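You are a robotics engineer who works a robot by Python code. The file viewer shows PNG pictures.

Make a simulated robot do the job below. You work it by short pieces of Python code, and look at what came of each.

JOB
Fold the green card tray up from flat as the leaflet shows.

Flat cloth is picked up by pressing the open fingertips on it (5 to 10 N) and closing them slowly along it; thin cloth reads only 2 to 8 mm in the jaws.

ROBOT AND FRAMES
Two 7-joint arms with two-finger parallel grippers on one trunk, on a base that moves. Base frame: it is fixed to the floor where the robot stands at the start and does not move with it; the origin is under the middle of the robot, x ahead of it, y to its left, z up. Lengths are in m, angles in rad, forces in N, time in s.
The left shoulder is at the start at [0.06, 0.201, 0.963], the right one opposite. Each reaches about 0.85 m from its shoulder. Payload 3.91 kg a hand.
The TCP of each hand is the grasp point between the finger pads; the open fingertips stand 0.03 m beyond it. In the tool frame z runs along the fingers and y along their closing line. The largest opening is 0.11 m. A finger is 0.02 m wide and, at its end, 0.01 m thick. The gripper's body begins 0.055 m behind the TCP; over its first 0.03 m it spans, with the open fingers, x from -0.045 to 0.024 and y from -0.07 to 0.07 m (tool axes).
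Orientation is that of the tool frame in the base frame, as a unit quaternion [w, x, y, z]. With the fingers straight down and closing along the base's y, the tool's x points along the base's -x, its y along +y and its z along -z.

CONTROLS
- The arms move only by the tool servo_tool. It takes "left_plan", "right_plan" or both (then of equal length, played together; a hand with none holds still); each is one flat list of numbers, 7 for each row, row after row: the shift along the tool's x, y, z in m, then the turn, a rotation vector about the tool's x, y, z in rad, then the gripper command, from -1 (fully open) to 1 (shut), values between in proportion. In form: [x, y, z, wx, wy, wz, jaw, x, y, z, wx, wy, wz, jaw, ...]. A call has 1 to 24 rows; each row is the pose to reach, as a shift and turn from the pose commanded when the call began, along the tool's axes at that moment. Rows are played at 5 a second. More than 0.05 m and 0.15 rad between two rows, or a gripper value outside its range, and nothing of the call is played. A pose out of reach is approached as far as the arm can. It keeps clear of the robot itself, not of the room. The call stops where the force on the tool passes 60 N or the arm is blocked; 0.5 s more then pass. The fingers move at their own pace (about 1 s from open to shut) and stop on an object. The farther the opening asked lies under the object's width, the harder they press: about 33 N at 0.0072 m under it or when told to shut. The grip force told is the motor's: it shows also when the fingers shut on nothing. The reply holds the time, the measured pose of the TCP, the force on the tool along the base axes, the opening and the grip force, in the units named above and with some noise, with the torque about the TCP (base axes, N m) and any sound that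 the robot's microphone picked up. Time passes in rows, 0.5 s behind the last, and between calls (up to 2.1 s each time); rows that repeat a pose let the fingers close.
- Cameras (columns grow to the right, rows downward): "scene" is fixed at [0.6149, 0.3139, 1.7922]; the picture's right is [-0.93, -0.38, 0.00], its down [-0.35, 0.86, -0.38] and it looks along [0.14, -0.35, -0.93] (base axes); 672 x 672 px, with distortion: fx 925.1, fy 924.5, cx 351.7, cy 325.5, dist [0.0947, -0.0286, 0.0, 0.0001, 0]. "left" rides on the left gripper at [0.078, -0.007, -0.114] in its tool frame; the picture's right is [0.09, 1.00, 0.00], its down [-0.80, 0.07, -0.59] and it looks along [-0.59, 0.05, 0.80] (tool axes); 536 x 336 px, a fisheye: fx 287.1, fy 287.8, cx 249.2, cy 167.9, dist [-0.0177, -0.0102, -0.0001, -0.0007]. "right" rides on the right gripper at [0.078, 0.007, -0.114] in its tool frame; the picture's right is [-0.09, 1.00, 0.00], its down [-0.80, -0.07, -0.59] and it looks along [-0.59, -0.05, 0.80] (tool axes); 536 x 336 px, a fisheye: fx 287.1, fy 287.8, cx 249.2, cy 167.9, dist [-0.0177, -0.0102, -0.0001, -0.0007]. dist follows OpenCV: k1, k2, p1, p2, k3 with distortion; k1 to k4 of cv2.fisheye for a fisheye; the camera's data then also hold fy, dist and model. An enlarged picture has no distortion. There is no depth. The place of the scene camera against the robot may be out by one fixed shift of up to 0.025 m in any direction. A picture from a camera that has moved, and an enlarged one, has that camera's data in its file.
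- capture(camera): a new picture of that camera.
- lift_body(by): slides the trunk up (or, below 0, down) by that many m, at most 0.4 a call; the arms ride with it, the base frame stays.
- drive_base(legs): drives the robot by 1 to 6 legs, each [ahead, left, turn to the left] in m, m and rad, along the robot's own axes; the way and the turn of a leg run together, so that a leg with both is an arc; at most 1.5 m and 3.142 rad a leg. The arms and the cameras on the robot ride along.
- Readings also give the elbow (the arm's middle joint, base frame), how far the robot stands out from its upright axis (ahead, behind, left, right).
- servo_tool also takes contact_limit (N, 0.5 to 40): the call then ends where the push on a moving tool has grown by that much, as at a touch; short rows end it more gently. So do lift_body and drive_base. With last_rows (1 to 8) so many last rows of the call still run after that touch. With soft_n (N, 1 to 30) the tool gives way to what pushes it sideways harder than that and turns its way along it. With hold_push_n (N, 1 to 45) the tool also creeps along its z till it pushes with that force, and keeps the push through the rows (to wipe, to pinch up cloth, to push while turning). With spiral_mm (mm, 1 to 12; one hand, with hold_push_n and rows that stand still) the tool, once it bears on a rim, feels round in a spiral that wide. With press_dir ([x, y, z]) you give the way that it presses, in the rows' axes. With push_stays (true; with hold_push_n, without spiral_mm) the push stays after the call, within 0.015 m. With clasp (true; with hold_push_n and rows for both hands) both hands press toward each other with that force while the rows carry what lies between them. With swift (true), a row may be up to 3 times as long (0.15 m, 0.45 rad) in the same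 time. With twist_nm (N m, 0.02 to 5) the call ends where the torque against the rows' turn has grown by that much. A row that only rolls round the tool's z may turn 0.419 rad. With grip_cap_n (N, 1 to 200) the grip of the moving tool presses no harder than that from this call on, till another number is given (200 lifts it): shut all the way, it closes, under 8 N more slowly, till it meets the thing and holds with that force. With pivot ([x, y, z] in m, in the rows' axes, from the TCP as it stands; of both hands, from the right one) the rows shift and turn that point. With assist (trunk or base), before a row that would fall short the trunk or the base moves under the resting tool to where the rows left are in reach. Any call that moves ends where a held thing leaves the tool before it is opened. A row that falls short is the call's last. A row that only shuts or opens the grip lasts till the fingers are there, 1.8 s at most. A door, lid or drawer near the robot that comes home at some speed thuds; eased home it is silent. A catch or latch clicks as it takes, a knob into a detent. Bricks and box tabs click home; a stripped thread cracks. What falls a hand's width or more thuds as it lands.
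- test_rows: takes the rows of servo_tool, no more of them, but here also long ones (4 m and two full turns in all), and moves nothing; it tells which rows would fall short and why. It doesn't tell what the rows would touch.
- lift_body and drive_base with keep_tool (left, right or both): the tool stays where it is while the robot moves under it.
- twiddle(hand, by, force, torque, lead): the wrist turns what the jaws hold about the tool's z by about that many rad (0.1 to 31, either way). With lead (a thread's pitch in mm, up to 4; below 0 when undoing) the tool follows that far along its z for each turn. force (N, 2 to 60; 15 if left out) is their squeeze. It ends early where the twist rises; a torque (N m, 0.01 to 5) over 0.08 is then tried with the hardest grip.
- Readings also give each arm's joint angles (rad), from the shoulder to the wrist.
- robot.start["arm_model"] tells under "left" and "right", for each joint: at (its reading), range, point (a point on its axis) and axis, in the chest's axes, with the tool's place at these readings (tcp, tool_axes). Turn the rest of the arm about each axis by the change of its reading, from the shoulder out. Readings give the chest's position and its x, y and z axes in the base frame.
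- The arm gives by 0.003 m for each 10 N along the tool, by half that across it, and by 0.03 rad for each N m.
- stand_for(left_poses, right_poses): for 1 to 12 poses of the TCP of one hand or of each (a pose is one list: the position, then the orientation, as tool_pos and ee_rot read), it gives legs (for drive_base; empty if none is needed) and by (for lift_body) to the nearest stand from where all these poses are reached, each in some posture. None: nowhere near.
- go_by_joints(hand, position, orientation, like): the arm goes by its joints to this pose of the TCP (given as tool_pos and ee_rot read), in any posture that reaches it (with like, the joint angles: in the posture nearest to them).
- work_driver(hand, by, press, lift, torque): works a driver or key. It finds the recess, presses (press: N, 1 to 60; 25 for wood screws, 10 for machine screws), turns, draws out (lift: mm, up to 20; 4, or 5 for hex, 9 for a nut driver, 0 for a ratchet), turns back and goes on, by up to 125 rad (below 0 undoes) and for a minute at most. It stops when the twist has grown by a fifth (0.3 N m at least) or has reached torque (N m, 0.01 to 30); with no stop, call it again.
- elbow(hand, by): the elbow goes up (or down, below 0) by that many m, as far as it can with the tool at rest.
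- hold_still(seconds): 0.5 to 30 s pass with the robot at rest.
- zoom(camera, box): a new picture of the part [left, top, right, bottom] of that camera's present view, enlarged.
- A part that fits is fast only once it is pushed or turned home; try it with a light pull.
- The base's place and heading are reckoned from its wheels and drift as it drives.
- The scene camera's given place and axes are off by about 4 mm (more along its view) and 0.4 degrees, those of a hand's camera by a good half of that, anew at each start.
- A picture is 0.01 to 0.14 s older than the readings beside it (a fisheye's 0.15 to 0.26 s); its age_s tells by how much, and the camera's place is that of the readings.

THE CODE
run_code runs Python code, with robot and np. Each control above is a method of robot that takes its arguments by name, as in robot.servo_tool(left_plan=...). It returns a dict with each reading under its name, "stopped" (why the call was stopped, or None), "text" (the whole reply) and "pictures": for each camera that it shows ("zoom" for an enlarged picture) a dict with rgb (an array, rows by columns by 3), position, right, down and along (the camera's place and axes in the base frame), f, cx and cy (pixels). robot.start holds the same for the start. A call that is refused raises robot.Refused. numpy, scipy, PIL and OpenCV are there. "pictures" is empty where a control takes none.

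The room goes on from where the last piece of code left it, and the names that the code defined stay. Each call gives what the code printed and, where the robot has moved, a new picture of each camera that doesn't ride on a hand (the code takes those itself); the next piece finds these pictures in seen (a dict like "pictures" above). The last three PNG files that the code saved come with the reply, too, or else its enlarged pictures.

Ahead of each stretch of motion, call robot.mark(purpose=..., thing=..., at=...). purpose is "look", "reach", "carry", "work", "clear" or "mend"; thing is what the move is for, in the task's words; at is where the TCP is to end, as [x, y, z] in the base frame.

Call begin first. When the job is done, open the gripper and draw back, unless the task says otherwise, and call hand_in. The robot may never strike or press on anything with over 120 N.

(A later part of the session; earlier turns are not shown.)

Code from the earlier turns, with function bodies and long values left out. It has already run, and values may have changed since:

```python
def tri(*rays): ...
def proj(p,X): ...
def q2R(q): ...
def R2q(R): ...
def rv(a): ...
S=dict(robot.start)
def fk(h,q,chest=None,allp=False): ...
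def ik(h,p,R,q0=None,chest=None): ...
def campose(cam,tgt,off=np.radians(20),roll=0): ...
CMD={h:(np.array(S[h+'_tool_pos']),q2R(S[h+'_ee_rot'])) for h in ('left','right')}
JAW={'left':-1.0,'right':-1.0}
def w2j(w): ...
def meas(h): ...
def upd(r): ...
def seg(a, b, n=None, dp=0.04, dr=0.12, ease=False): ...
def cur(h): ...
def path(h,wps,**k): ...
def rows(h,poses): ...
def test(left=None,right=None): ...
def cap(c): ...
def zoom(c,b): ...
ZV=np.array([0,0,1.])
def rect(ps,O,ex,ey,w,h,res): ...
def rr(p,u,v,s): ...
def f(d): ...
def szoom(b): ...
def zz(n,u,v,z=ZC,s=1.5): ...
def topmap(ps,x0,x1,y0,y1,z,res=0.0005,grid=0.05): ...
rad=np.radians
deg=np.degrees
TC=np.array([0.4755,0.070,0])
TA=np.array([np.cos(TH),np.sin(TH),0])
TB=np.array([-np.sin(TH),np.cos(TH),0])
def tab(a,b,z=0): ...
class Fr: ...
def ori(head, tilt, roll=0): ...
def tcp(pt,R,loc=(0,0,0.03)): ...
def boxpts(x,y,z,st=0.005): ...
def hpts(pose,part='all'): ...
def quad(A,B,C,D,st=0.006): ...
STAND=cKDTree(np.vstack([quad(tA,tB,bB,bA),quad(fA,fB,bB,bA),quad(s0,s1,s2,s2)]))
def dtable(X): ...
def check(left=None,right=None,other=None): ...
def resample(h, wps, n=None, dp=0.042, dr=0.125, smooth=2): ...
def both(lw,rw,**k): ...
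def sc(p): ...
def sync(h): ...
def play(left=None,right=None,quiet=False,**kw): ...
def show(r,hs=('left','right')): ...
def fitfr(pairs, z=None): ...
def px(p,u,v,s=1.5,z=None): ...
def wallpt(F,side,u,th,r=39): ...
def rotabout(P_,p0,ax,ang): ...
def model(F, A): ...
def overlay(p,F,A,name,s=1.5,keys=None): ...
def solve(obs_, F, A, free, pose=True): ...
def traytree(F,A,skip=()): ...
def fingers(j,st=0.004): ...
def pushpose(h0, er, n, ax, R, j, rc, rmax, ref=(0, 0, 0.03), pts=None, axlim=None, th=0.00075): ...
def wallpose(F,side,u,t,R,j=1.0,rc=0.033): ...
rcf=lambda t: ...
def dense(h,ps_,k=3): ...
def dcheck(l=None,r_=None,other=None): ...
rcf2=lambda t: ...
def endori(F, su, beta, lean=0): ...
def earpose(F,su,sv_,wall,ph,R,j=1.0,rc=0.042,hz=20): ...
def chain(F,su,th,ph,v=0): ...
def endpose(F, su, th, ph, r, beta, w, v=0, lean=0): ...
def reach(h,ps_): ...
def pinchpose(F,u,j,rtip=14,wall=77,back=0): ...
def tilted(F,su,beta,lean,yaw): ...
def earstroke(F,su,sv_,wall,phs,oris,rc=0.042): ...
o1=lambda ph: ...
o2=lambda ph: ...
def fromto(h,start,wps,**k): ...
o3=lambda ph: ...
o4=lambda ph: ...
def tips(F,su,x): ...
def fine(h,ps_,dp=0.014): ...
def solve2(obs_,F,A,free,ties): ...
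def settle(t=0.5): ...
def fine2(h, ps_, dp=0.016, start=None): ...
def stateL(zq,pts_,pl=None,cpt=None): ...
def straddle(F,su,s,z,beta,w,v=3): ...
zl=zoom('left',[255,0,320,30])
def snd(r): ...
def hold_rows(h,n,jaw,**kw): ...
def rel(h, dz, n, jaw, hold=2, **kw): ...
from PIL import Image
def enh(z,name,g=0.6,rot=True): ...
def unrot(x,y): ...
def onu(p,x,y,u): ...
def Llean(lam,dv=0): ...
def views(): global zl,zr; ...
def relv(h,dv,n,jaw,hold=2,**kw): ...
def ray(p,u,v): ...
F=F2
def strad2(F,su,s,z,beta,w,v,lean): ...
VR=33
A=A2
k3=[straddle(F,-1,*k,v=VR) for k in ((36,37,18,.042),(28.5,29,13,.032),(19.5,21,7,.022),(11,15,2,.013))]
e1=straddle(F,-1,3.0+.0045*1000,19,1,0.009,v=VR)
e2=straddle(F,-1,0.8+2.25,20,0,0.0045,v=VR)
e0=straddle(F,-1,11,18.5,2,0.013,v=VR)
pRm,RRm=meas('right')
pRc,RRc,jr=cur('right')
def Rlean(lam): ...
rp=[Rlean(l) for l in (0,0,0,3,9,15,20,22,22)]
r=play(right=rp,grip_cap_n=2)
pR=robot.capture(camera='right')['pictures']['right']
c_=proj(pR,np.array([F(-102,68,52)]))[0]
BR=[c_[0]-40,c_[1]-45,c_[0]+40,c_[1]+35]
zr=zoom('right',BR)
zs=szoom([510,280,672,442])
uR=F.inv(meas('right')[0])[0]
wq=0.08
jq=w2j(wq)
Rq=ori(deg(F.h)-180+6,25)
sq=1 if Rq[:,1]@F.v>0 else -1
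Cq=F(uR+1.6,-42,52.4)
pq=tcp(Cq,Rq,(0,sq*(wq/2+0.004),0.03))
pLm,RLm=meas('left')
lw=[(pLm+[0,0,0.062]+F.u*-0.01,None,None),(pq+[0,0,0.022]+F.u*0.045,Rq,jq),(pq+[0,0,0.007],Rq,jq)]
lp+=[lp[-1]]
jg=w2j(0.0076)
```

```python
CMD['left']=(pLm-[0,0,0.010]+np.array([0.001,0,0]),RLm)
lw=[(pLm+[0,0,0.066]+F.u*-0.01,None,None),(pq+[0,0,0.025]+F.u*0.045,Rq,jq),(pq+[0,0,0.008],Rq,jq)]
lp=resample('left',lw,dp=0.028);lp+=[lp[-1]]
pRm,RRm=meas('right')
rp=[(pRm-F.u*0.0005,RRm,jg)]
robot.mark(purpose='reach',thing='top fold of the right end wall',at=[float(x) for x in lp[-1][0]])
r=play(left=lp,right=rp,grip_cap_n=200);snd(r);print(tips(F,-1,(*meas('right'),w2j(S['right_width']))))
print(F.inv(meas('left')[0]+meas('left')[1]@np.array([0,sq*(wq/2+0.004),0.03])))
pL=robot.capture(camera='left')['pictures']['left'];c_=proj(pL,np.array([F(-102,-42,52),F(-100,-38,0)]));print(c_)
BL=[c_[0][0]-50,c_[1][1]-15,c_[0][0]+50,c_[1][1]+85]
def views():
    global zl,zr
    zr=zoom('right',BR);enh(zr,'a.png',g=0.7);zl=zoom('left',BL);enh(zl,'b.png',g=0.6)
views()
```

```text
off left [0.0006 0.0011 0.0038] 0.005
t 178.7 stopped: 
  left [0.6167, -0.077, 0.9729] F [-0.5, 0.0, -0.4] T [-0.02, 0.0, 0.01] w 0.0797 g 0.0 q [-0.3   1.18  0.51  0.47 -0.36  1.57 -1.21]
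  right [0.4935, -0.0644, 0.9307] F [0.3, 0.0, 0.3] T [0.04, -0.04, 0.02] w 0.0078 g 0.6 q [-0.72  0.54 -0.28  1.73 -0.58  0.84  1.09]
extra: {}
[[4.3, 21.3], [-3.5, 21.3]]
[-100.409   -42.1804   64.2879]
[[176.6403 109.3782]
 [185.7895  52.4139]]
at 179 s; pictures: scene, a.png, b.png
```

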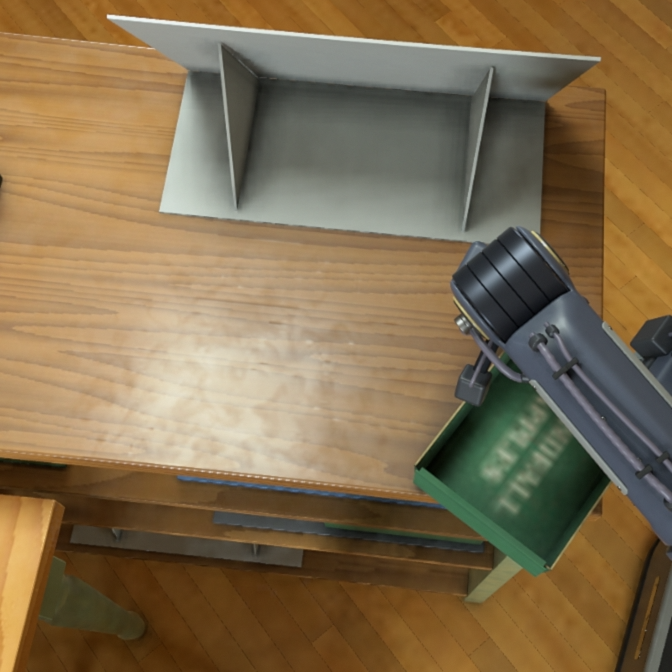

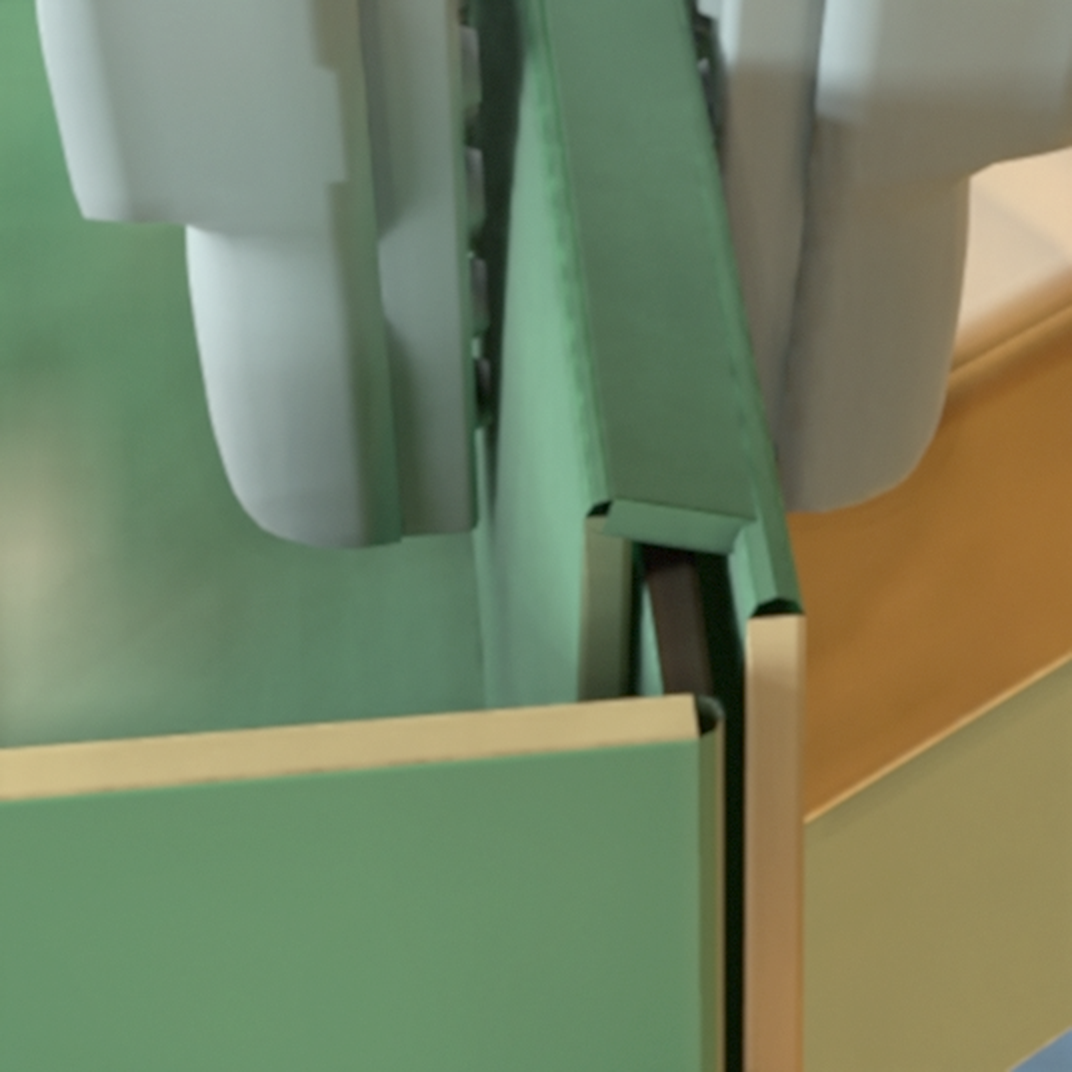

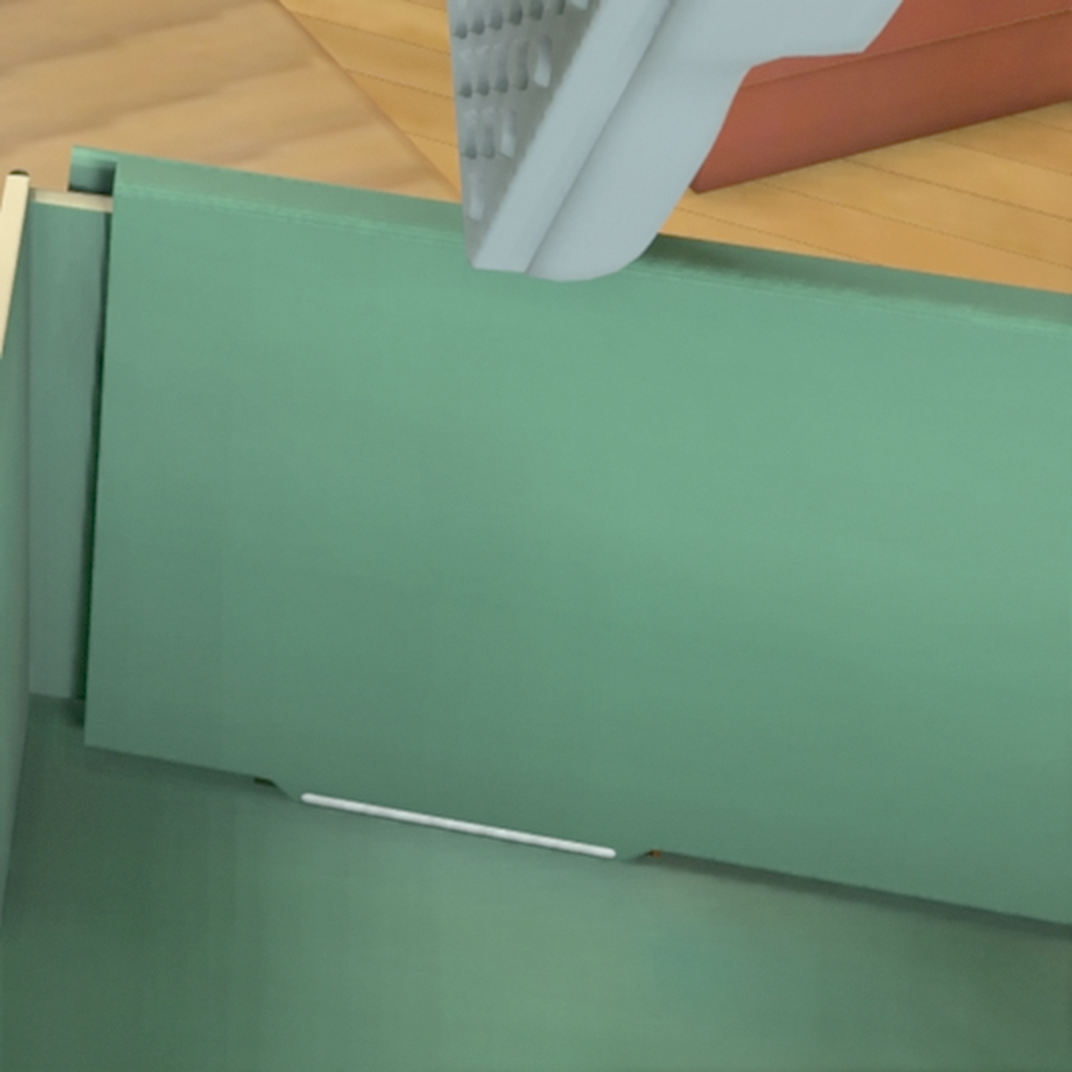

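```python
uR=F.inv(meas('right')[0])[0];print(uR)
Cq=F(uR+1.8,-42,52.4);pq=tcp(Cq,Rq,(0,sq*(wq/2+0.004),0.03))
lp=seg(cur('left'),(pq+[0,0,0.002],Rq,jq),dp=0.003,dr=0.1);lp+=[lp[-1]]*(7-len(lp))
pRm,RRm=meas('right');jg=w2j(0.0059)
robot.mark(purpose='work',thing='right inner flap, tabs into the slots',at=[float(x) for x in pq])
r=play(left=lp,right=[(pRm+F.u*0.0006,RRm,jg)]);snd(r);print(tips(F,-1,(*meas('right'),w2j(S['right_width']))))
print(F.inv(meas('left')[0]+meas('left')[1]@np.array([0,sq*(wq/2+0.004),0.03])))
views()
```

```text
-104.80147908874407
t 180.7 stopped: 
  left [0.6157, -0.0793, 0.9628] F [1.7, 1.7, 1.2] T [0.04, -0.01, -0.06] w 0.0798 g 0.0 q [-0.29  1.18  0.51  0.51 -0.36  1.52 -1.2 ]
  right [0.4934, -0.0633, 0.9309] F [-1.0, -1.2, 0.2] T [0.02, 0.04, -0.08] w 0.0061 g 5.2 q [-0.73  0.54 -0.28  1.73 -0.58  0.85  1.09]
extra: {'left_mean force': [0.42, 0.68, 0.32], 'right_mean force': [-0.35, -0.56, -0.23]}
[[4.3, 21.5], [-1.8, 21.6]]
[-103.0013  -41.9444   54.1014]
at 181 s; pictures: scene, a.png, b.png
```

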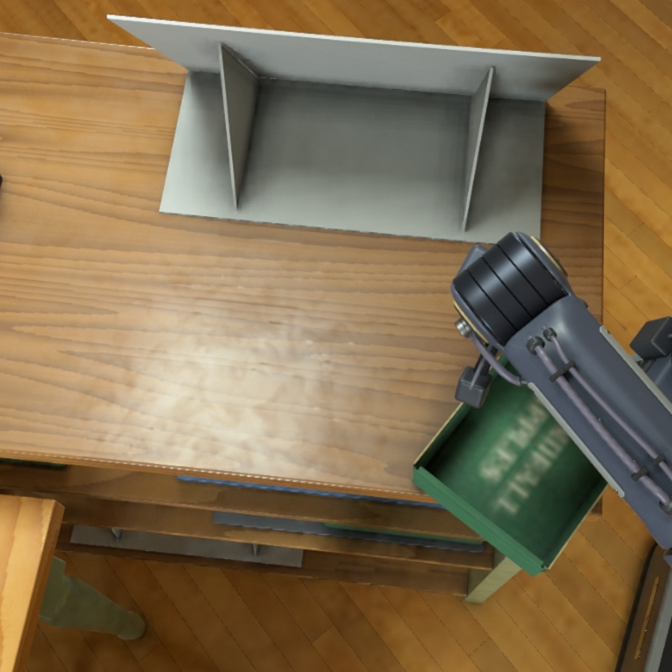

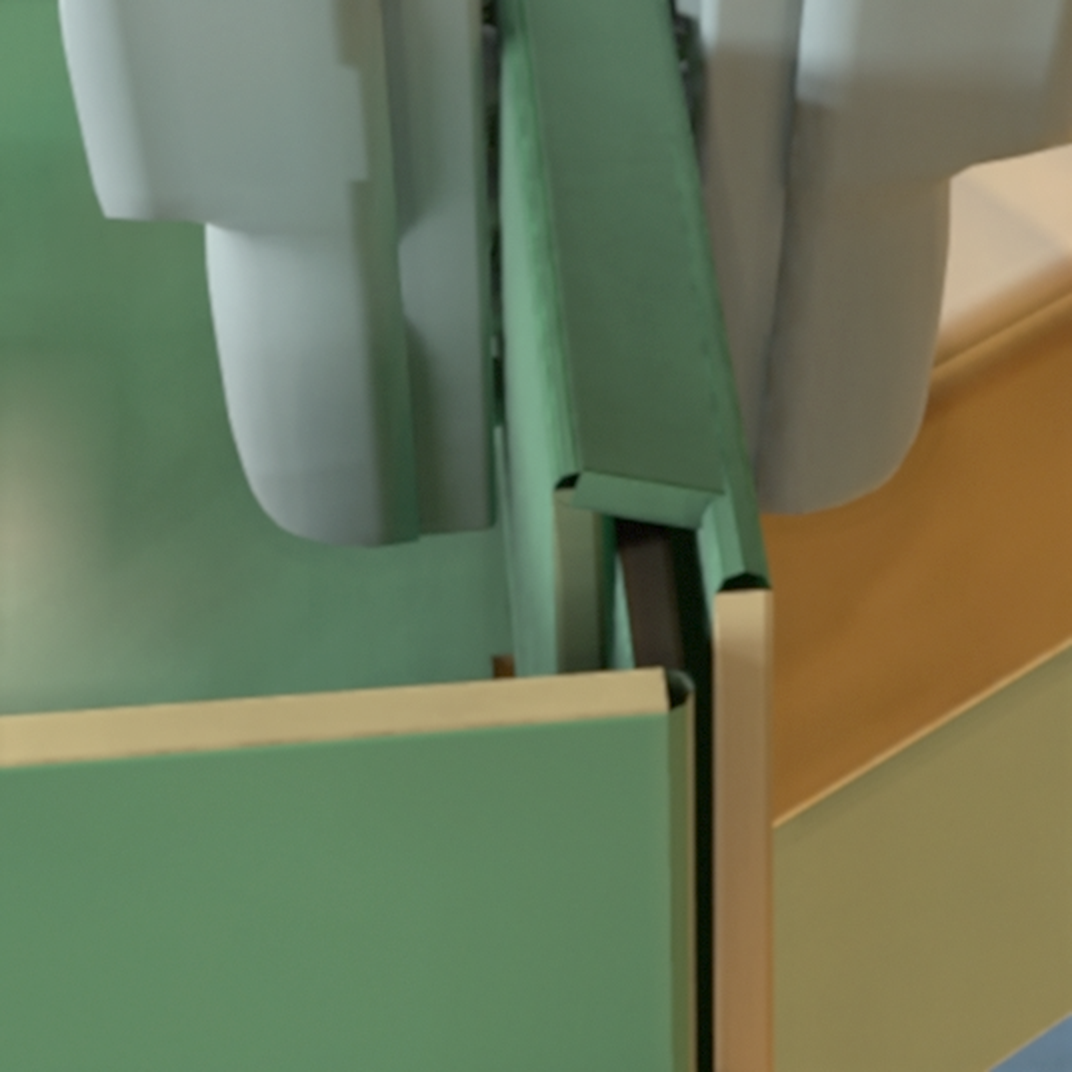

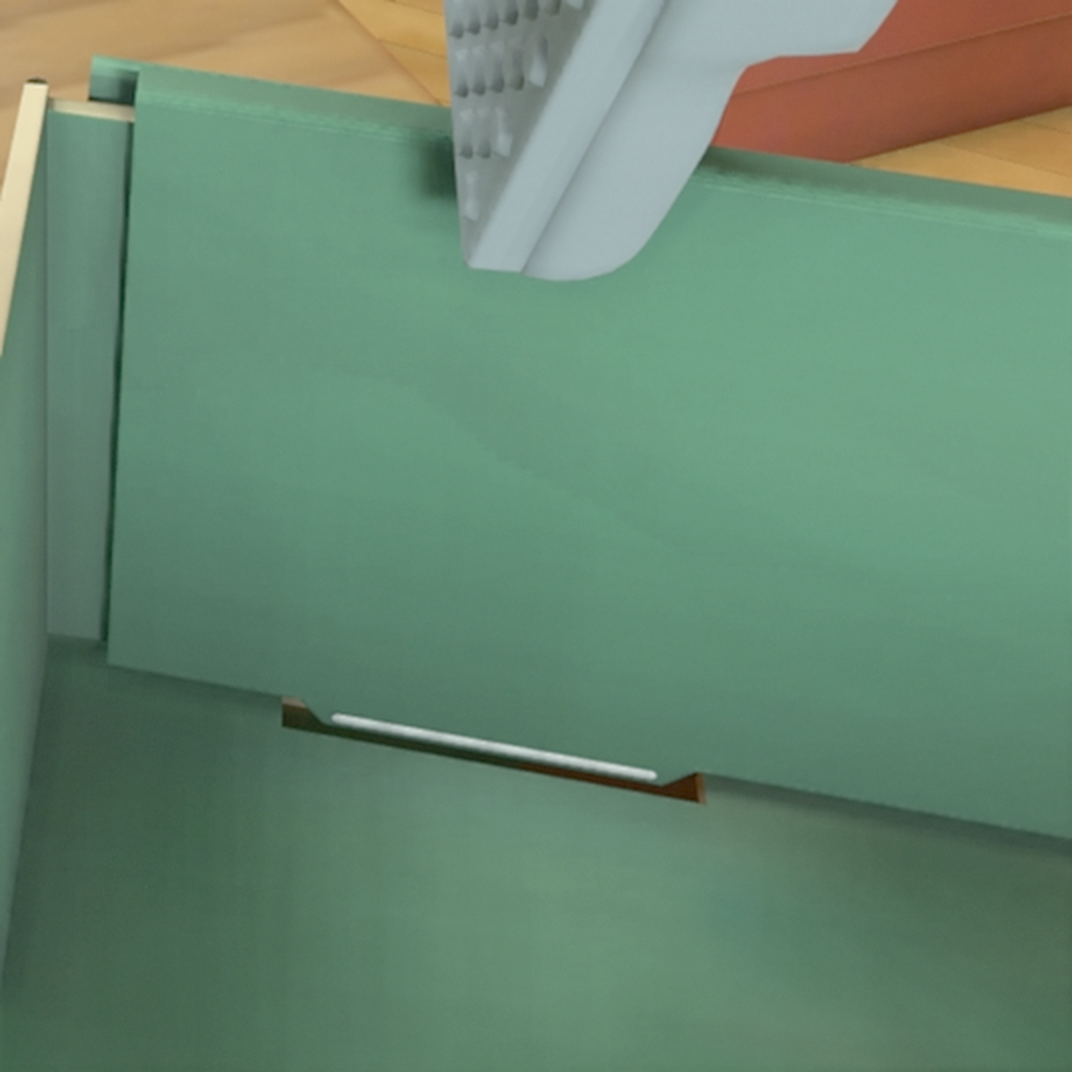

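```python
r=relv('left',(-ZV-F.u*0.1)*0.017,5,jq,hold=3)
print(F.inv(meas('left')[0]+meas('left')[1]@np.array([0,sq*(wq/2+0.004),0.03])))
views()
```

```text
t 182.9 stopped: stopped in row 8 (right hand): the held thing left the tool; the commanded pose is now the measured one
  left [0.6143, -0.0803, 0.9588] F [1.4, 0.4, 4.1] T [0.0, 0.12, -0.03] w 0.0797 g 0.0 q [-0.28  1.2   0.52  0.48 -0.34  1.55 -1.2 ]
  right [0.4931, -0.0626, 0.929] F [0.2, -0.2, -1.3] T [0.01, -0.05, 0.01] w 0.0208 g 0.1 q [-0.73  0.54 -0.28  1.73 -0.59  0.84  1.1 ]
  >> heard: click, click
extra: {'left_mean force': [5.81, 0.59, 27.47], 'right_mean force': [-0.26, -2.35, -0.7], 'heard': 'click, click', 'stopped in row 8 (right hand)': 'the held thing left the tool; the commanded pose is now the measured one'}
[-105.3788  -40.1964   51.8938]
at 183 s; pictures: scene, a.png, b.png
```

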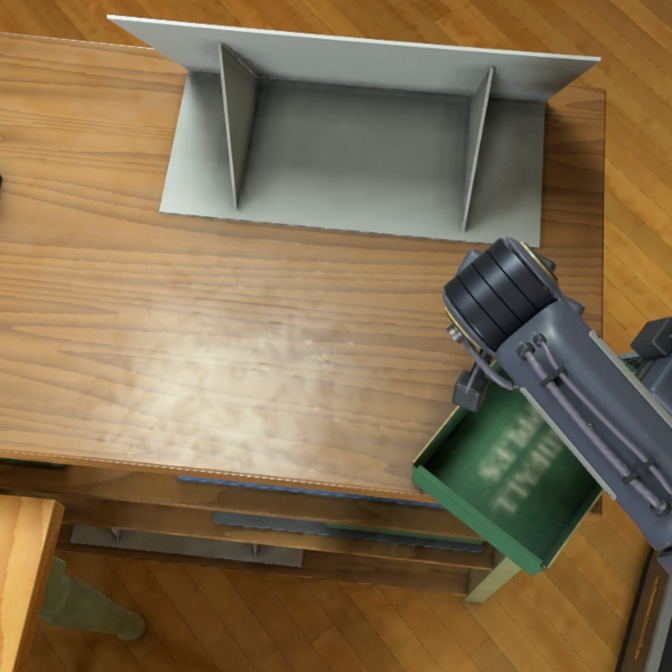

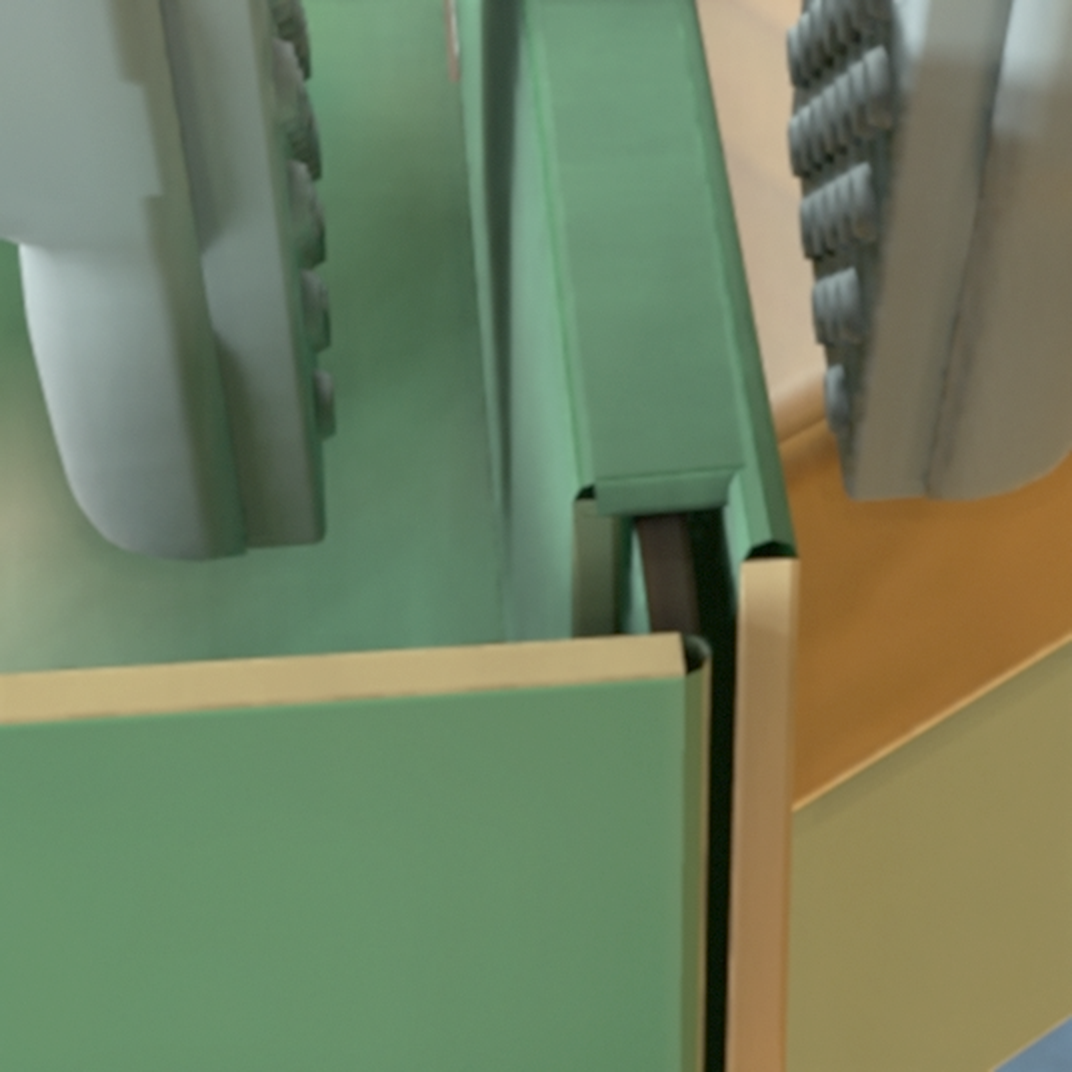

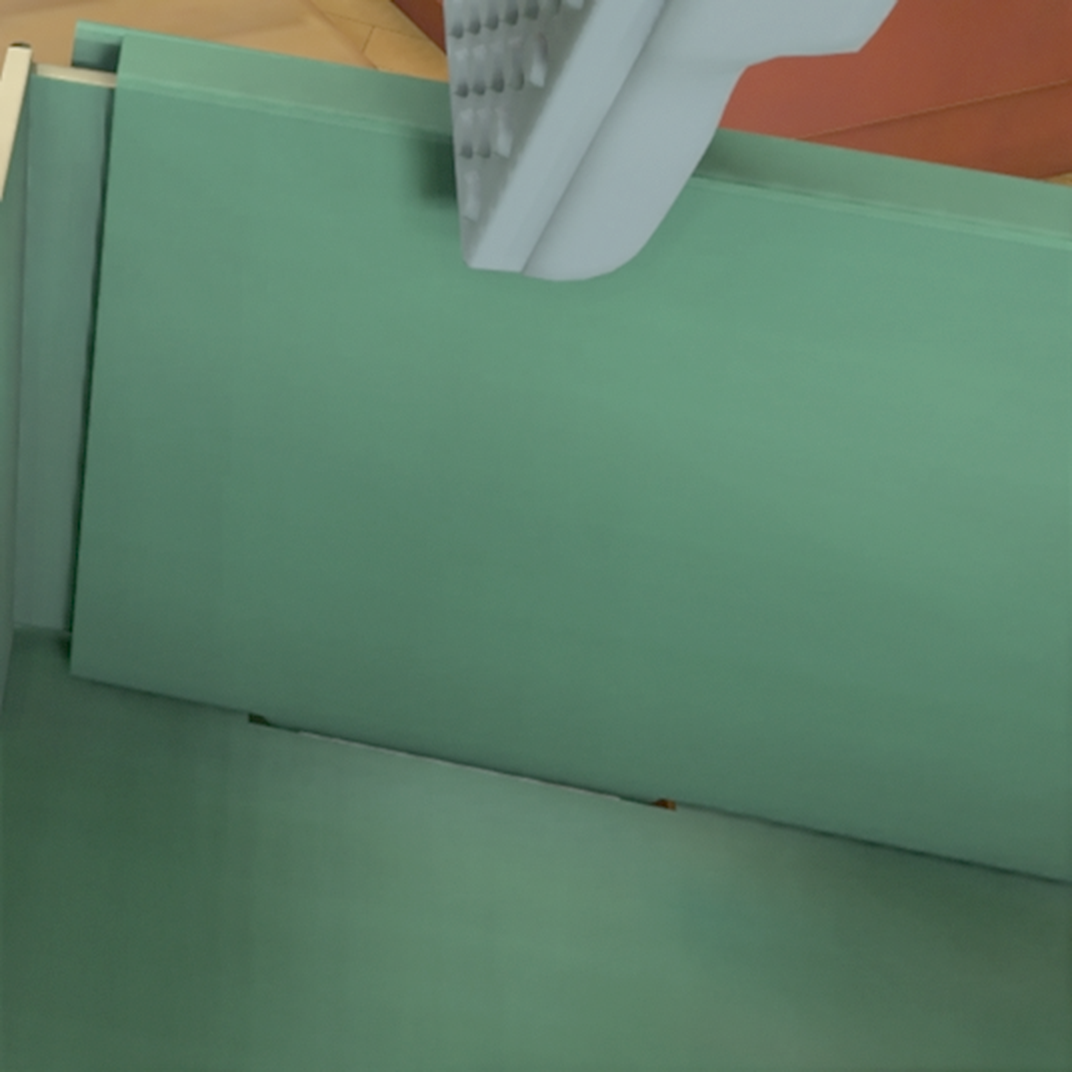

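```python
print([l for l in r['text'].split('\n') if 'allow' in l or 'stopped' in l])
JAW['right']=w2j(S['right_width']);A.update({'n-':89,'s-':90,'f-':90})
pLm,RLm=meas('left');CMD['left']=(pLm-[0,0,0.002],RLm)
RLe=ori(deg(F.h)-180+55,25)
lw=[(pLm+[0,0,0.035]+F.u*0.012,None,None),(F(20,-70,140),None,None),(np.array([0.50,0.25,1.06]),RLe,w2j(0.09))]
lp=resample('left',lw)
dcheck(lp,None,traytree(F,A,skip=('base',)));reach('left',lp);t_=test(left=lp);print(len(lp))
pRm,RRm=meas('right')
def moved(Fa,Fb,pose):
    Q=rv([0,0,Fb.h-Fa.h]);return (Fb.c+Q@(pose[0]-Fa.c),Q@pose[1],pose[2])
for hd,a_,b_ in ((74,0.14,-0.143),(55,0.15,-0.14),(45,0.15,-0.138),(16,0.14,-0.13)):
    Ft=Fr(tab(a_,b_,0)[:2],rad(hd));g=moved(F,Ft,(pRm,RRm,w2j(0.006)))
    cs=np.array([Ft(u,v,0) for u in (-107,107) for v in (-75,75)])
    print(hd,g[0],'a min',round(((cs-TC)@TA).min(),3),'b',np.round([((cs-TC)@TB).min(),((cs-TC)@TB).max()],3),'hand-stand',round(STAND.query(hpts(g))[0].min(),3),'tray-stand',round(STAND.query(traytree(Ft,A).data)[0].min(),3));reach('right',[g])
```

```text
["left joints allow a turn about the tool's z of: [1.92, -4.363]", 'stopped in row 8 (right hand): the held thing left the tool; the commanded pose is now the measured one']
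33 rows {'hands': (0.0351, 0), 'L stand': (0.0893, 0), 'L body-table': (0.1245, 0), 'L fing-table': (0.0556, 0), 'L body-tray': (0.0762, 0), 'L fing-tray': (0.0094, 0)}
  ik left max err 0.0 elbow min 0.28 j6 1.23 1.79 chair 0.205
every row is in reach
11
74 [ 0.5841 -0.118   0.929 ] a min 0.02 b [-0.273 -0.013] hand-stand 0.058 tray-stand 0.015
  ik right max err 0.0 elbow min 1.45 j6 0.87 0.87 chair 0.423
55 [ 0.5676 -0.0864  0.929 ] a min 0.02 b [-0.266 -0.014] hand-stand 0.091 tray-stand 0.024
  ik right max err 0.0 elbow min 1.4 j6 1.0 1.0 chair 0.389
45 [ 0.5576 -0.0678  0.929 ] a min 0.02 b [-0.256 -0.02 ] hand-stand 0.112 tray-stand 0.034
  ik right max err 0.0 elbow min 1.36 j6 1.08 1.08 chair 0.372
16 [ 0.536  -0.0086  0.929 ] a min 0.033 b [-0.205 -0.055] hand-stand 0.175 tray-stand 0.083
  ik right max err 0.0 elbow min 1.12 j6 1.38 1.38 chair 0.292
at 183 s; pictures: scene
```

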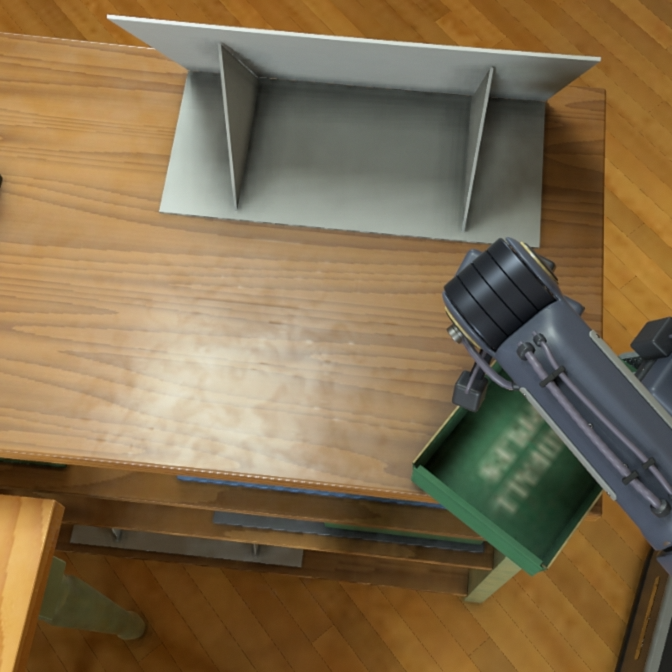

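```python
lw=[(pLm+[0,0,0.022]+F.u*0.012,None,None),(F(10,-68,112),None,None),(np.array([0.50,0.26,1.05]),RLe,w2j(0.09))]
lp=resample('left',lw,dp=0.038)
dcheck(lp,None,traytree(F,A,skip=('base',)));reach('left',lp)
jg=w2j(0.0052)
rp=[(pRm,RRm,JAW['right'])]*2+[(pRm-F.u*0.0005,RRm,w2j(0.012))]*2+[(pRm-F.u*0.0005,RRm,jg)]
robot.mark(purpose='clear',thing='right end wall, left hand draws back',at=[float(x) for x in lp[-1][0]])
r=play(left=lp,right=rp);snd(r)
zs=szoom([400,290,672,590]);Image.fromarray(zs['rgb']).resize((1344,1344),Image.LANCZOS).save('b.png')
zr=zoom('right',BR);enh(zr,'a.png',g=0.7)
```

```text
33 rows {'hands': (0.0341, 0), 'L stand': (0.0891, 0), 'L body-table': (0.1212, 0), 'L fing-table': (0.0523, 0), 'L body-tray': (0.073, 0), 'L fing-tray': (0.0077, 0)}
  ik left max err 0.0 elbow min 0.4 j6 1.21 1.67 chair 0.194
  off left [ 0.0013 -0.0005  0.0032] 0.011
t 187.0 stopped: 
  left [0.5013, 0.2595, 1.0532] F [0.1, -0.1, 0.7] T [-0.02, 0.01, -0.04] w 0.0898 g 0.0 q [ 0.38  0.22  0.4   1.45 -0.1   1.2  -0.92]
  right [0.4932, -0.0631, 0.9293] F [-0.2, 0.2, -0.2] T [0.02, -0.02, 0.0] w 0.0065 g 6.1 q [-0.73  0.54 -0.28  1.73 -0.58  0.84  1.1 ]
extra: {}
at 187 s; pictures: scene, b.png, a.png
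```

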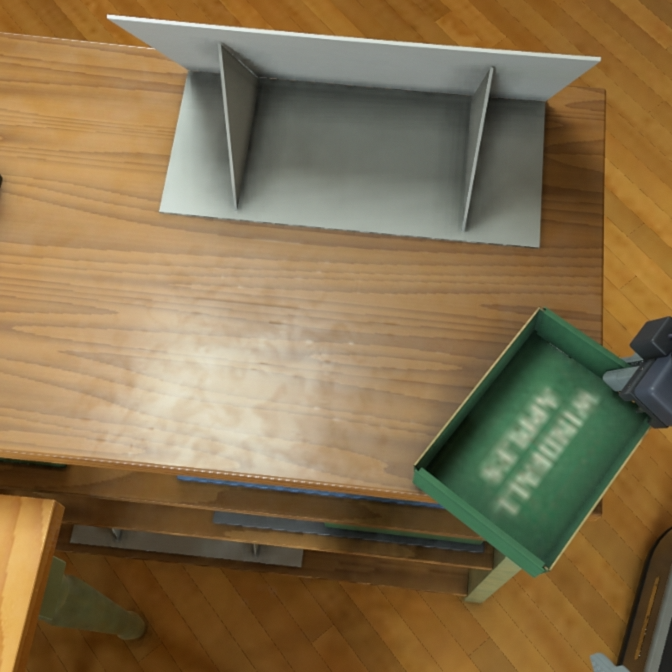

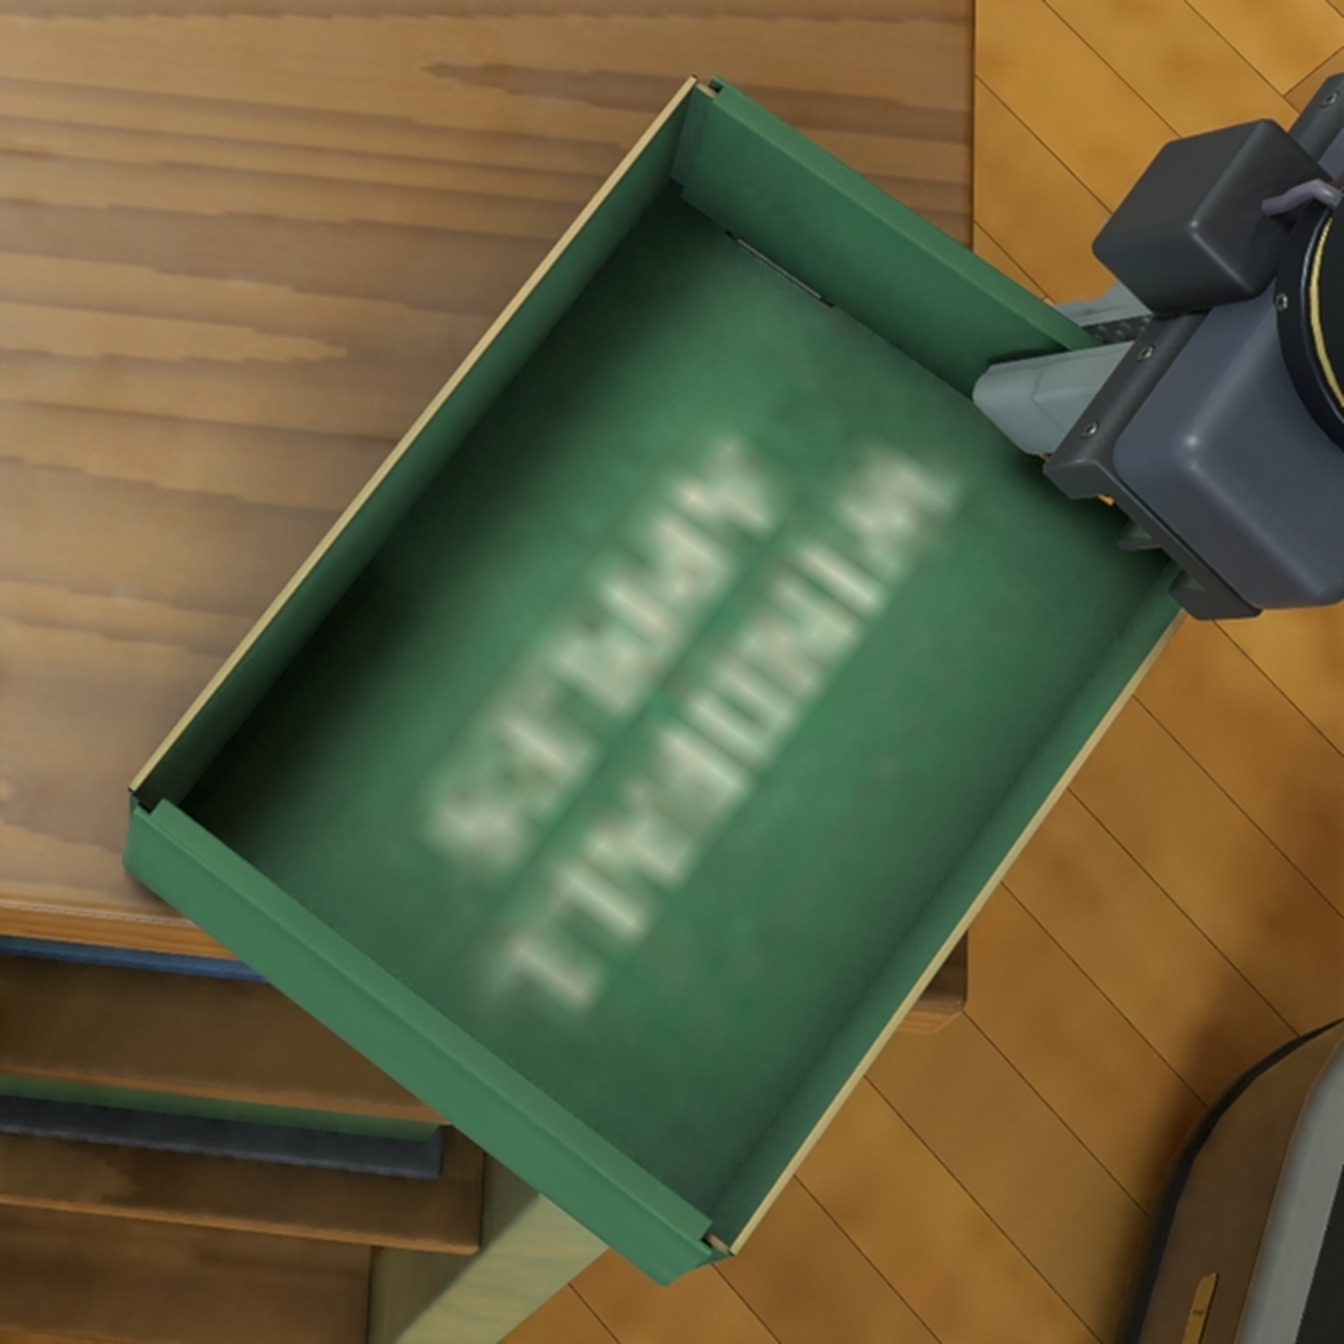

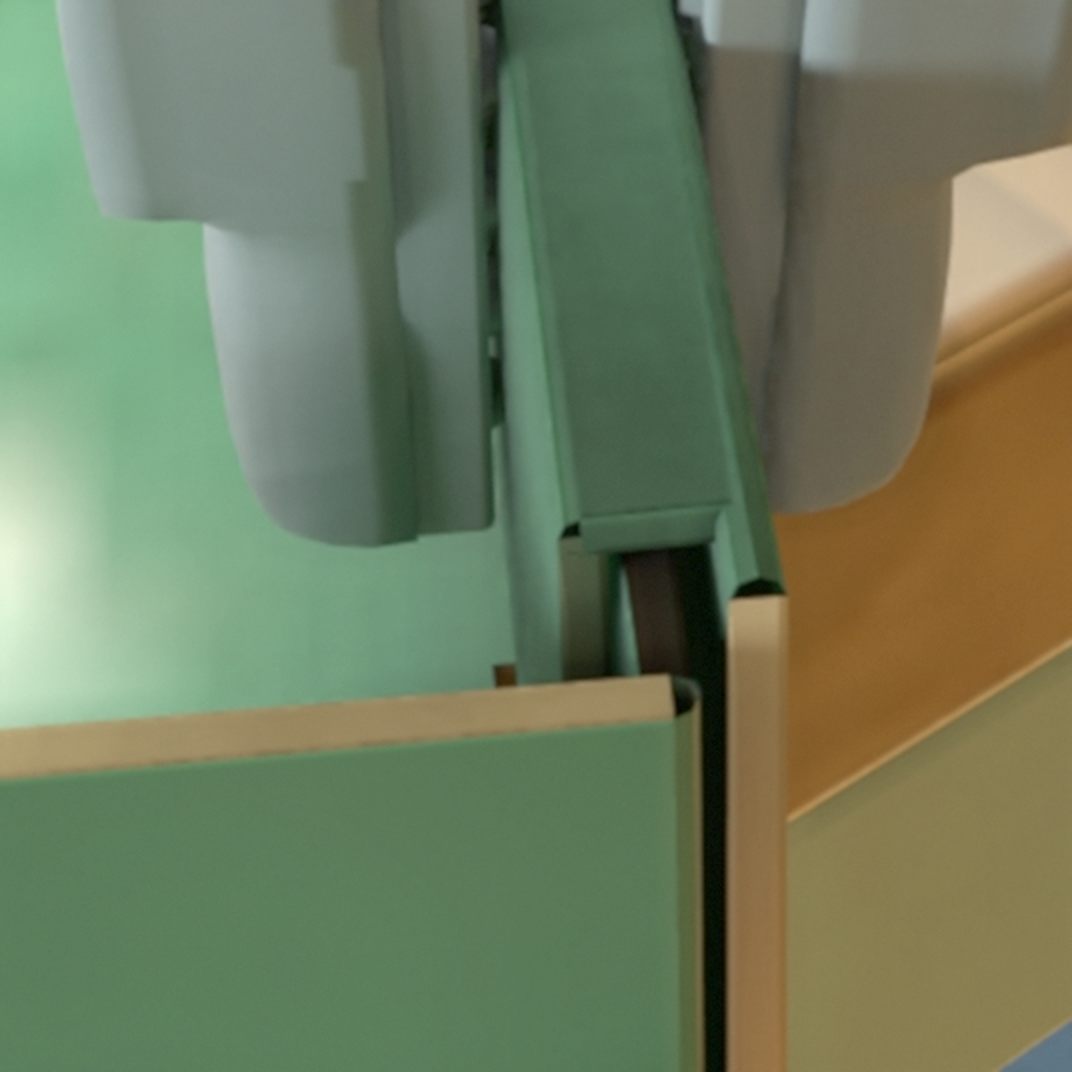

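```python
Ft=Fr(tab(0.15,-0.138,0)[:2],rad(42));g0=(*meas('right'),jg)
rp=[]
for t in np.linspace(0,1,12)[1:]:
    s=t*t*(3-2*t);Fi=Fr(F.c[:2]+(Ft.c[:2]-F.c[:2])*s,F.h+(Ft.h-F.h)*s);p,R,_=moved(F,Fi,g0)
    rp.append((p+[0,0,0.001*np.sin(np.pi*min(t*1.0,1))**0.5 if t<1 else 0],R,jg))
rp+=[rp[-1]]
dcheck(None,rp);reach('right',rp)
robot.mark(purpose='carry',thing='folded tray, fully onto the table',at=[float(x) for x in rp[-1][0]])
r=play(right=rp);snd(r)
pR=robot.capture(camera='right')['pictures']['right'];Image.fromarray(pR['rgb']).resize((1072,672),Image.LANCZOS).save('R.png')
zr=zoom('right',BR);enh(zr,'a.png',g=0.7)
```

```text
36 rows {'hands': (0.1388, 32), 'R stand': (0.118, 35), 'R body-table': (0.0914, 35), 'R fing-table': (0.0177, 32)}
  ik right max err 0.0 elbow min 1.34 j6 0.84 1.1 chair 0.369
t 189.7 stopped: 
  left [0.5013, 0.2596, 1.0531] F [0.5, 0.0, 0.1] T [-0.01, -0.02, 0.0] w 0.0898 g 0.1 q [ 0.38  0.22  0.4   1.45 -0.1   1.2  -0.92]
  right [0.5546, -0.0641, 0.9295] F [0.4, -0.2, -0.3] T [0.02, -0.02, 0.05] w 0.0065 g 6.2 q [-0.73  0.79 -0.39  1.36 -0.46  1.1   1.46]
extra: {}
at 190 s; pictures: scene, R.png, a.png
```

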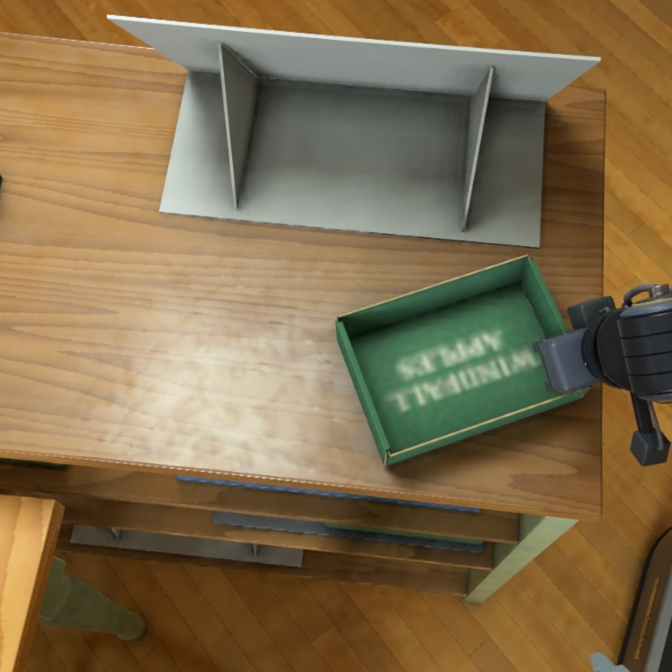

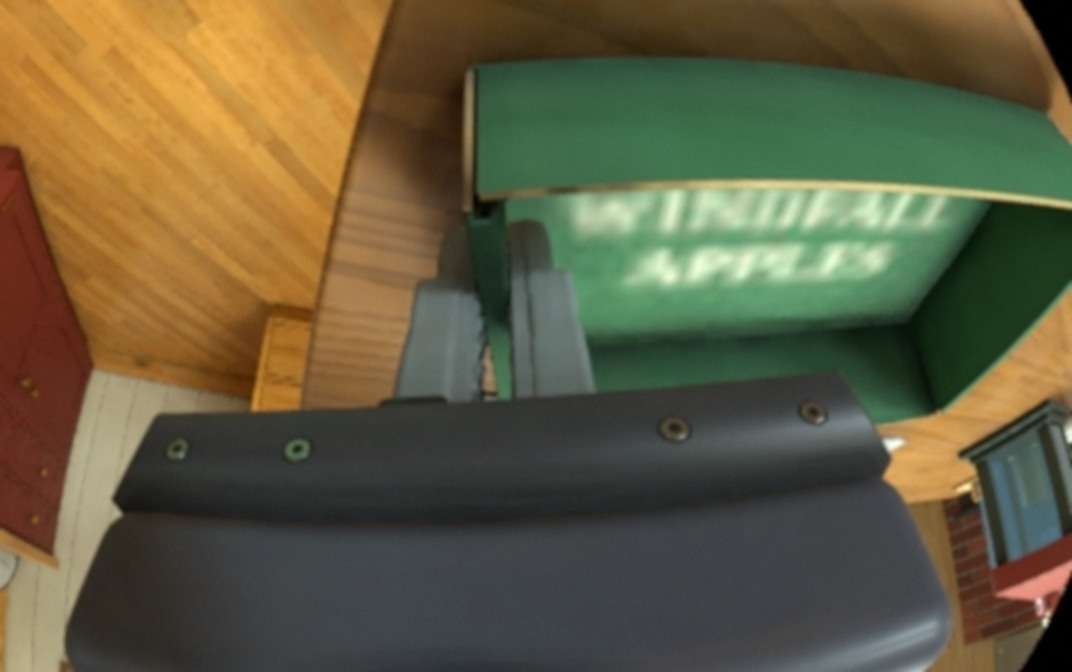

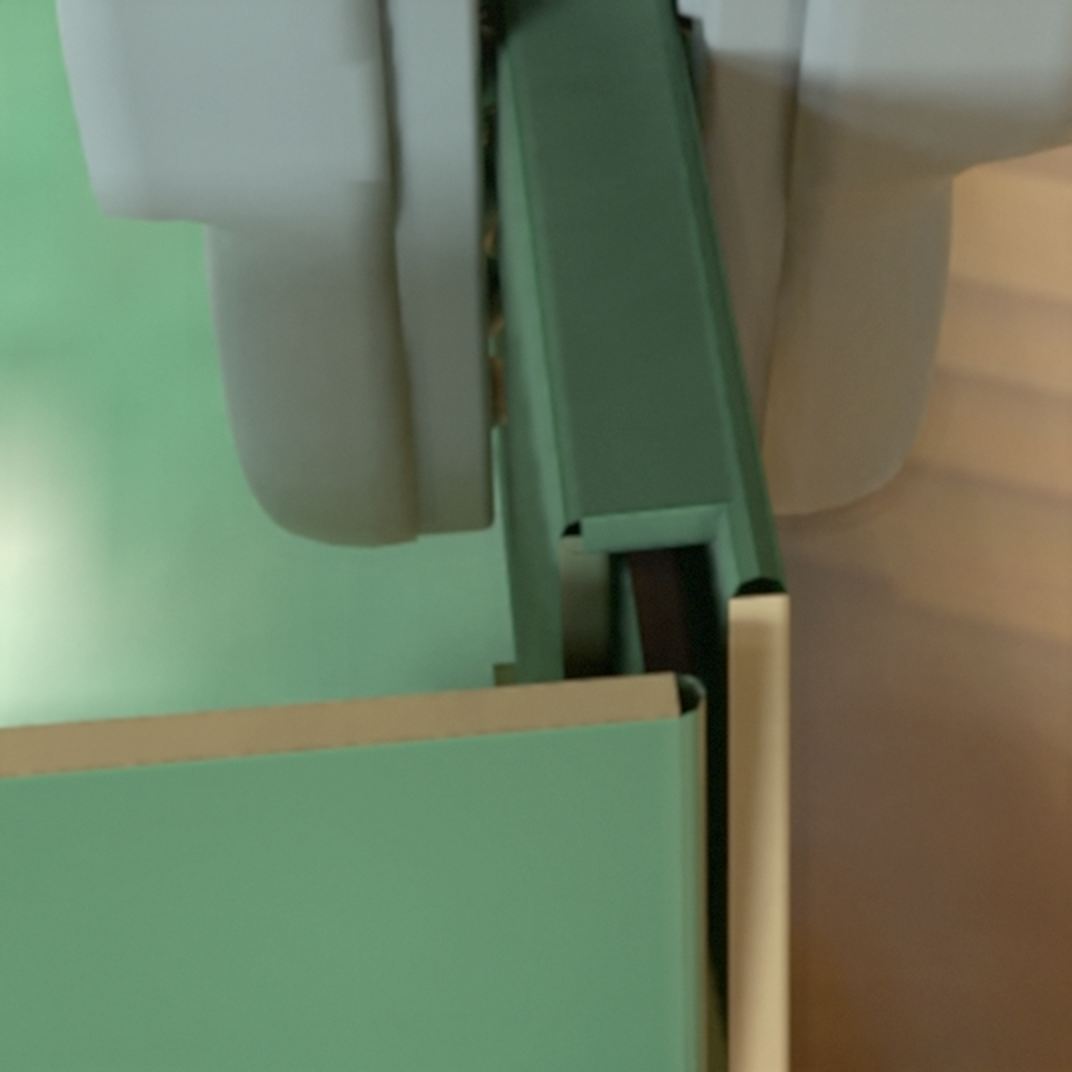

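```python
F=Ft;pRm,RRm,_=cur('right')
rw=[(pRm-RRm[:,2]*0.065,None,w2j(0.06)),(np.array([0.43,-0.10,1.06]),rv([0,0,rad(12)])@RRm,w2j(0.09))]
JAW['right']=w2j(0.04)
rp=[(pRm,RRm,w2j(0.04))]*2+resample('right',rw,dp=0.035);rp+=[rp[-1]]
dcheck(None,rp[2:],traytree(F,A,skip=('base',)));reach('right',rp)
robot.mark(purpose='clear',thing='folded tray',at=[float(x) for x in rp[-1][0]])
r=play(right=rp);snd(r)
zs=szoom([325,230,605,490]);Image.fromarray(zs['rgb']).resize((1344,1344),Image.LANCZOS).save('b.png')
pR=robot.capture(camera='right')['pictures']['right'];Image.fromarray(pR['rgb']).resize((1072,672),Image.LANCZOS).save('R.png')
pL=robot.capture(camera='left')['pictures']['left'];Image.fromarray(pL['rgb']).resize((1072,672),Image.LANCZOS).save('L.png')
```

```text
21 rows {'hands': (0.1336, 2), 'R stand': (0.1213, 0), 'R body-table': (0.1019, 0), 'R fing-table': (0.0283, 0), 'R body-tray': (0.0502, 0), 'R fing-tray': (0.0186, 0)}
  ik right max err 0.0 elbow min 1.3 j6 1.1 1.32 chair 0.37
t 192.4 stopped: 
  left [0.5007, 0.2593, 1.0533] F [-0.6, -0.4, -0.1] T [-0.02, 0.01, -0.03] w 0.0898 g 0.1 q [ 0.38  0.23  0.4   1.45 -0.1   1.2  -0.92]
  right [0.4294, -0.1009, 1.0608] F [0.2, -0.4, -0.7] T [-0.02, 0.03, 0.01] w 0.0896 g 0.1 q [-0.96  0.29 -0.37  1.64 -0.57  1.32  1.34]
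extra: {}
at 192 s; pictures: scene, b.png, R.png, L.png
```

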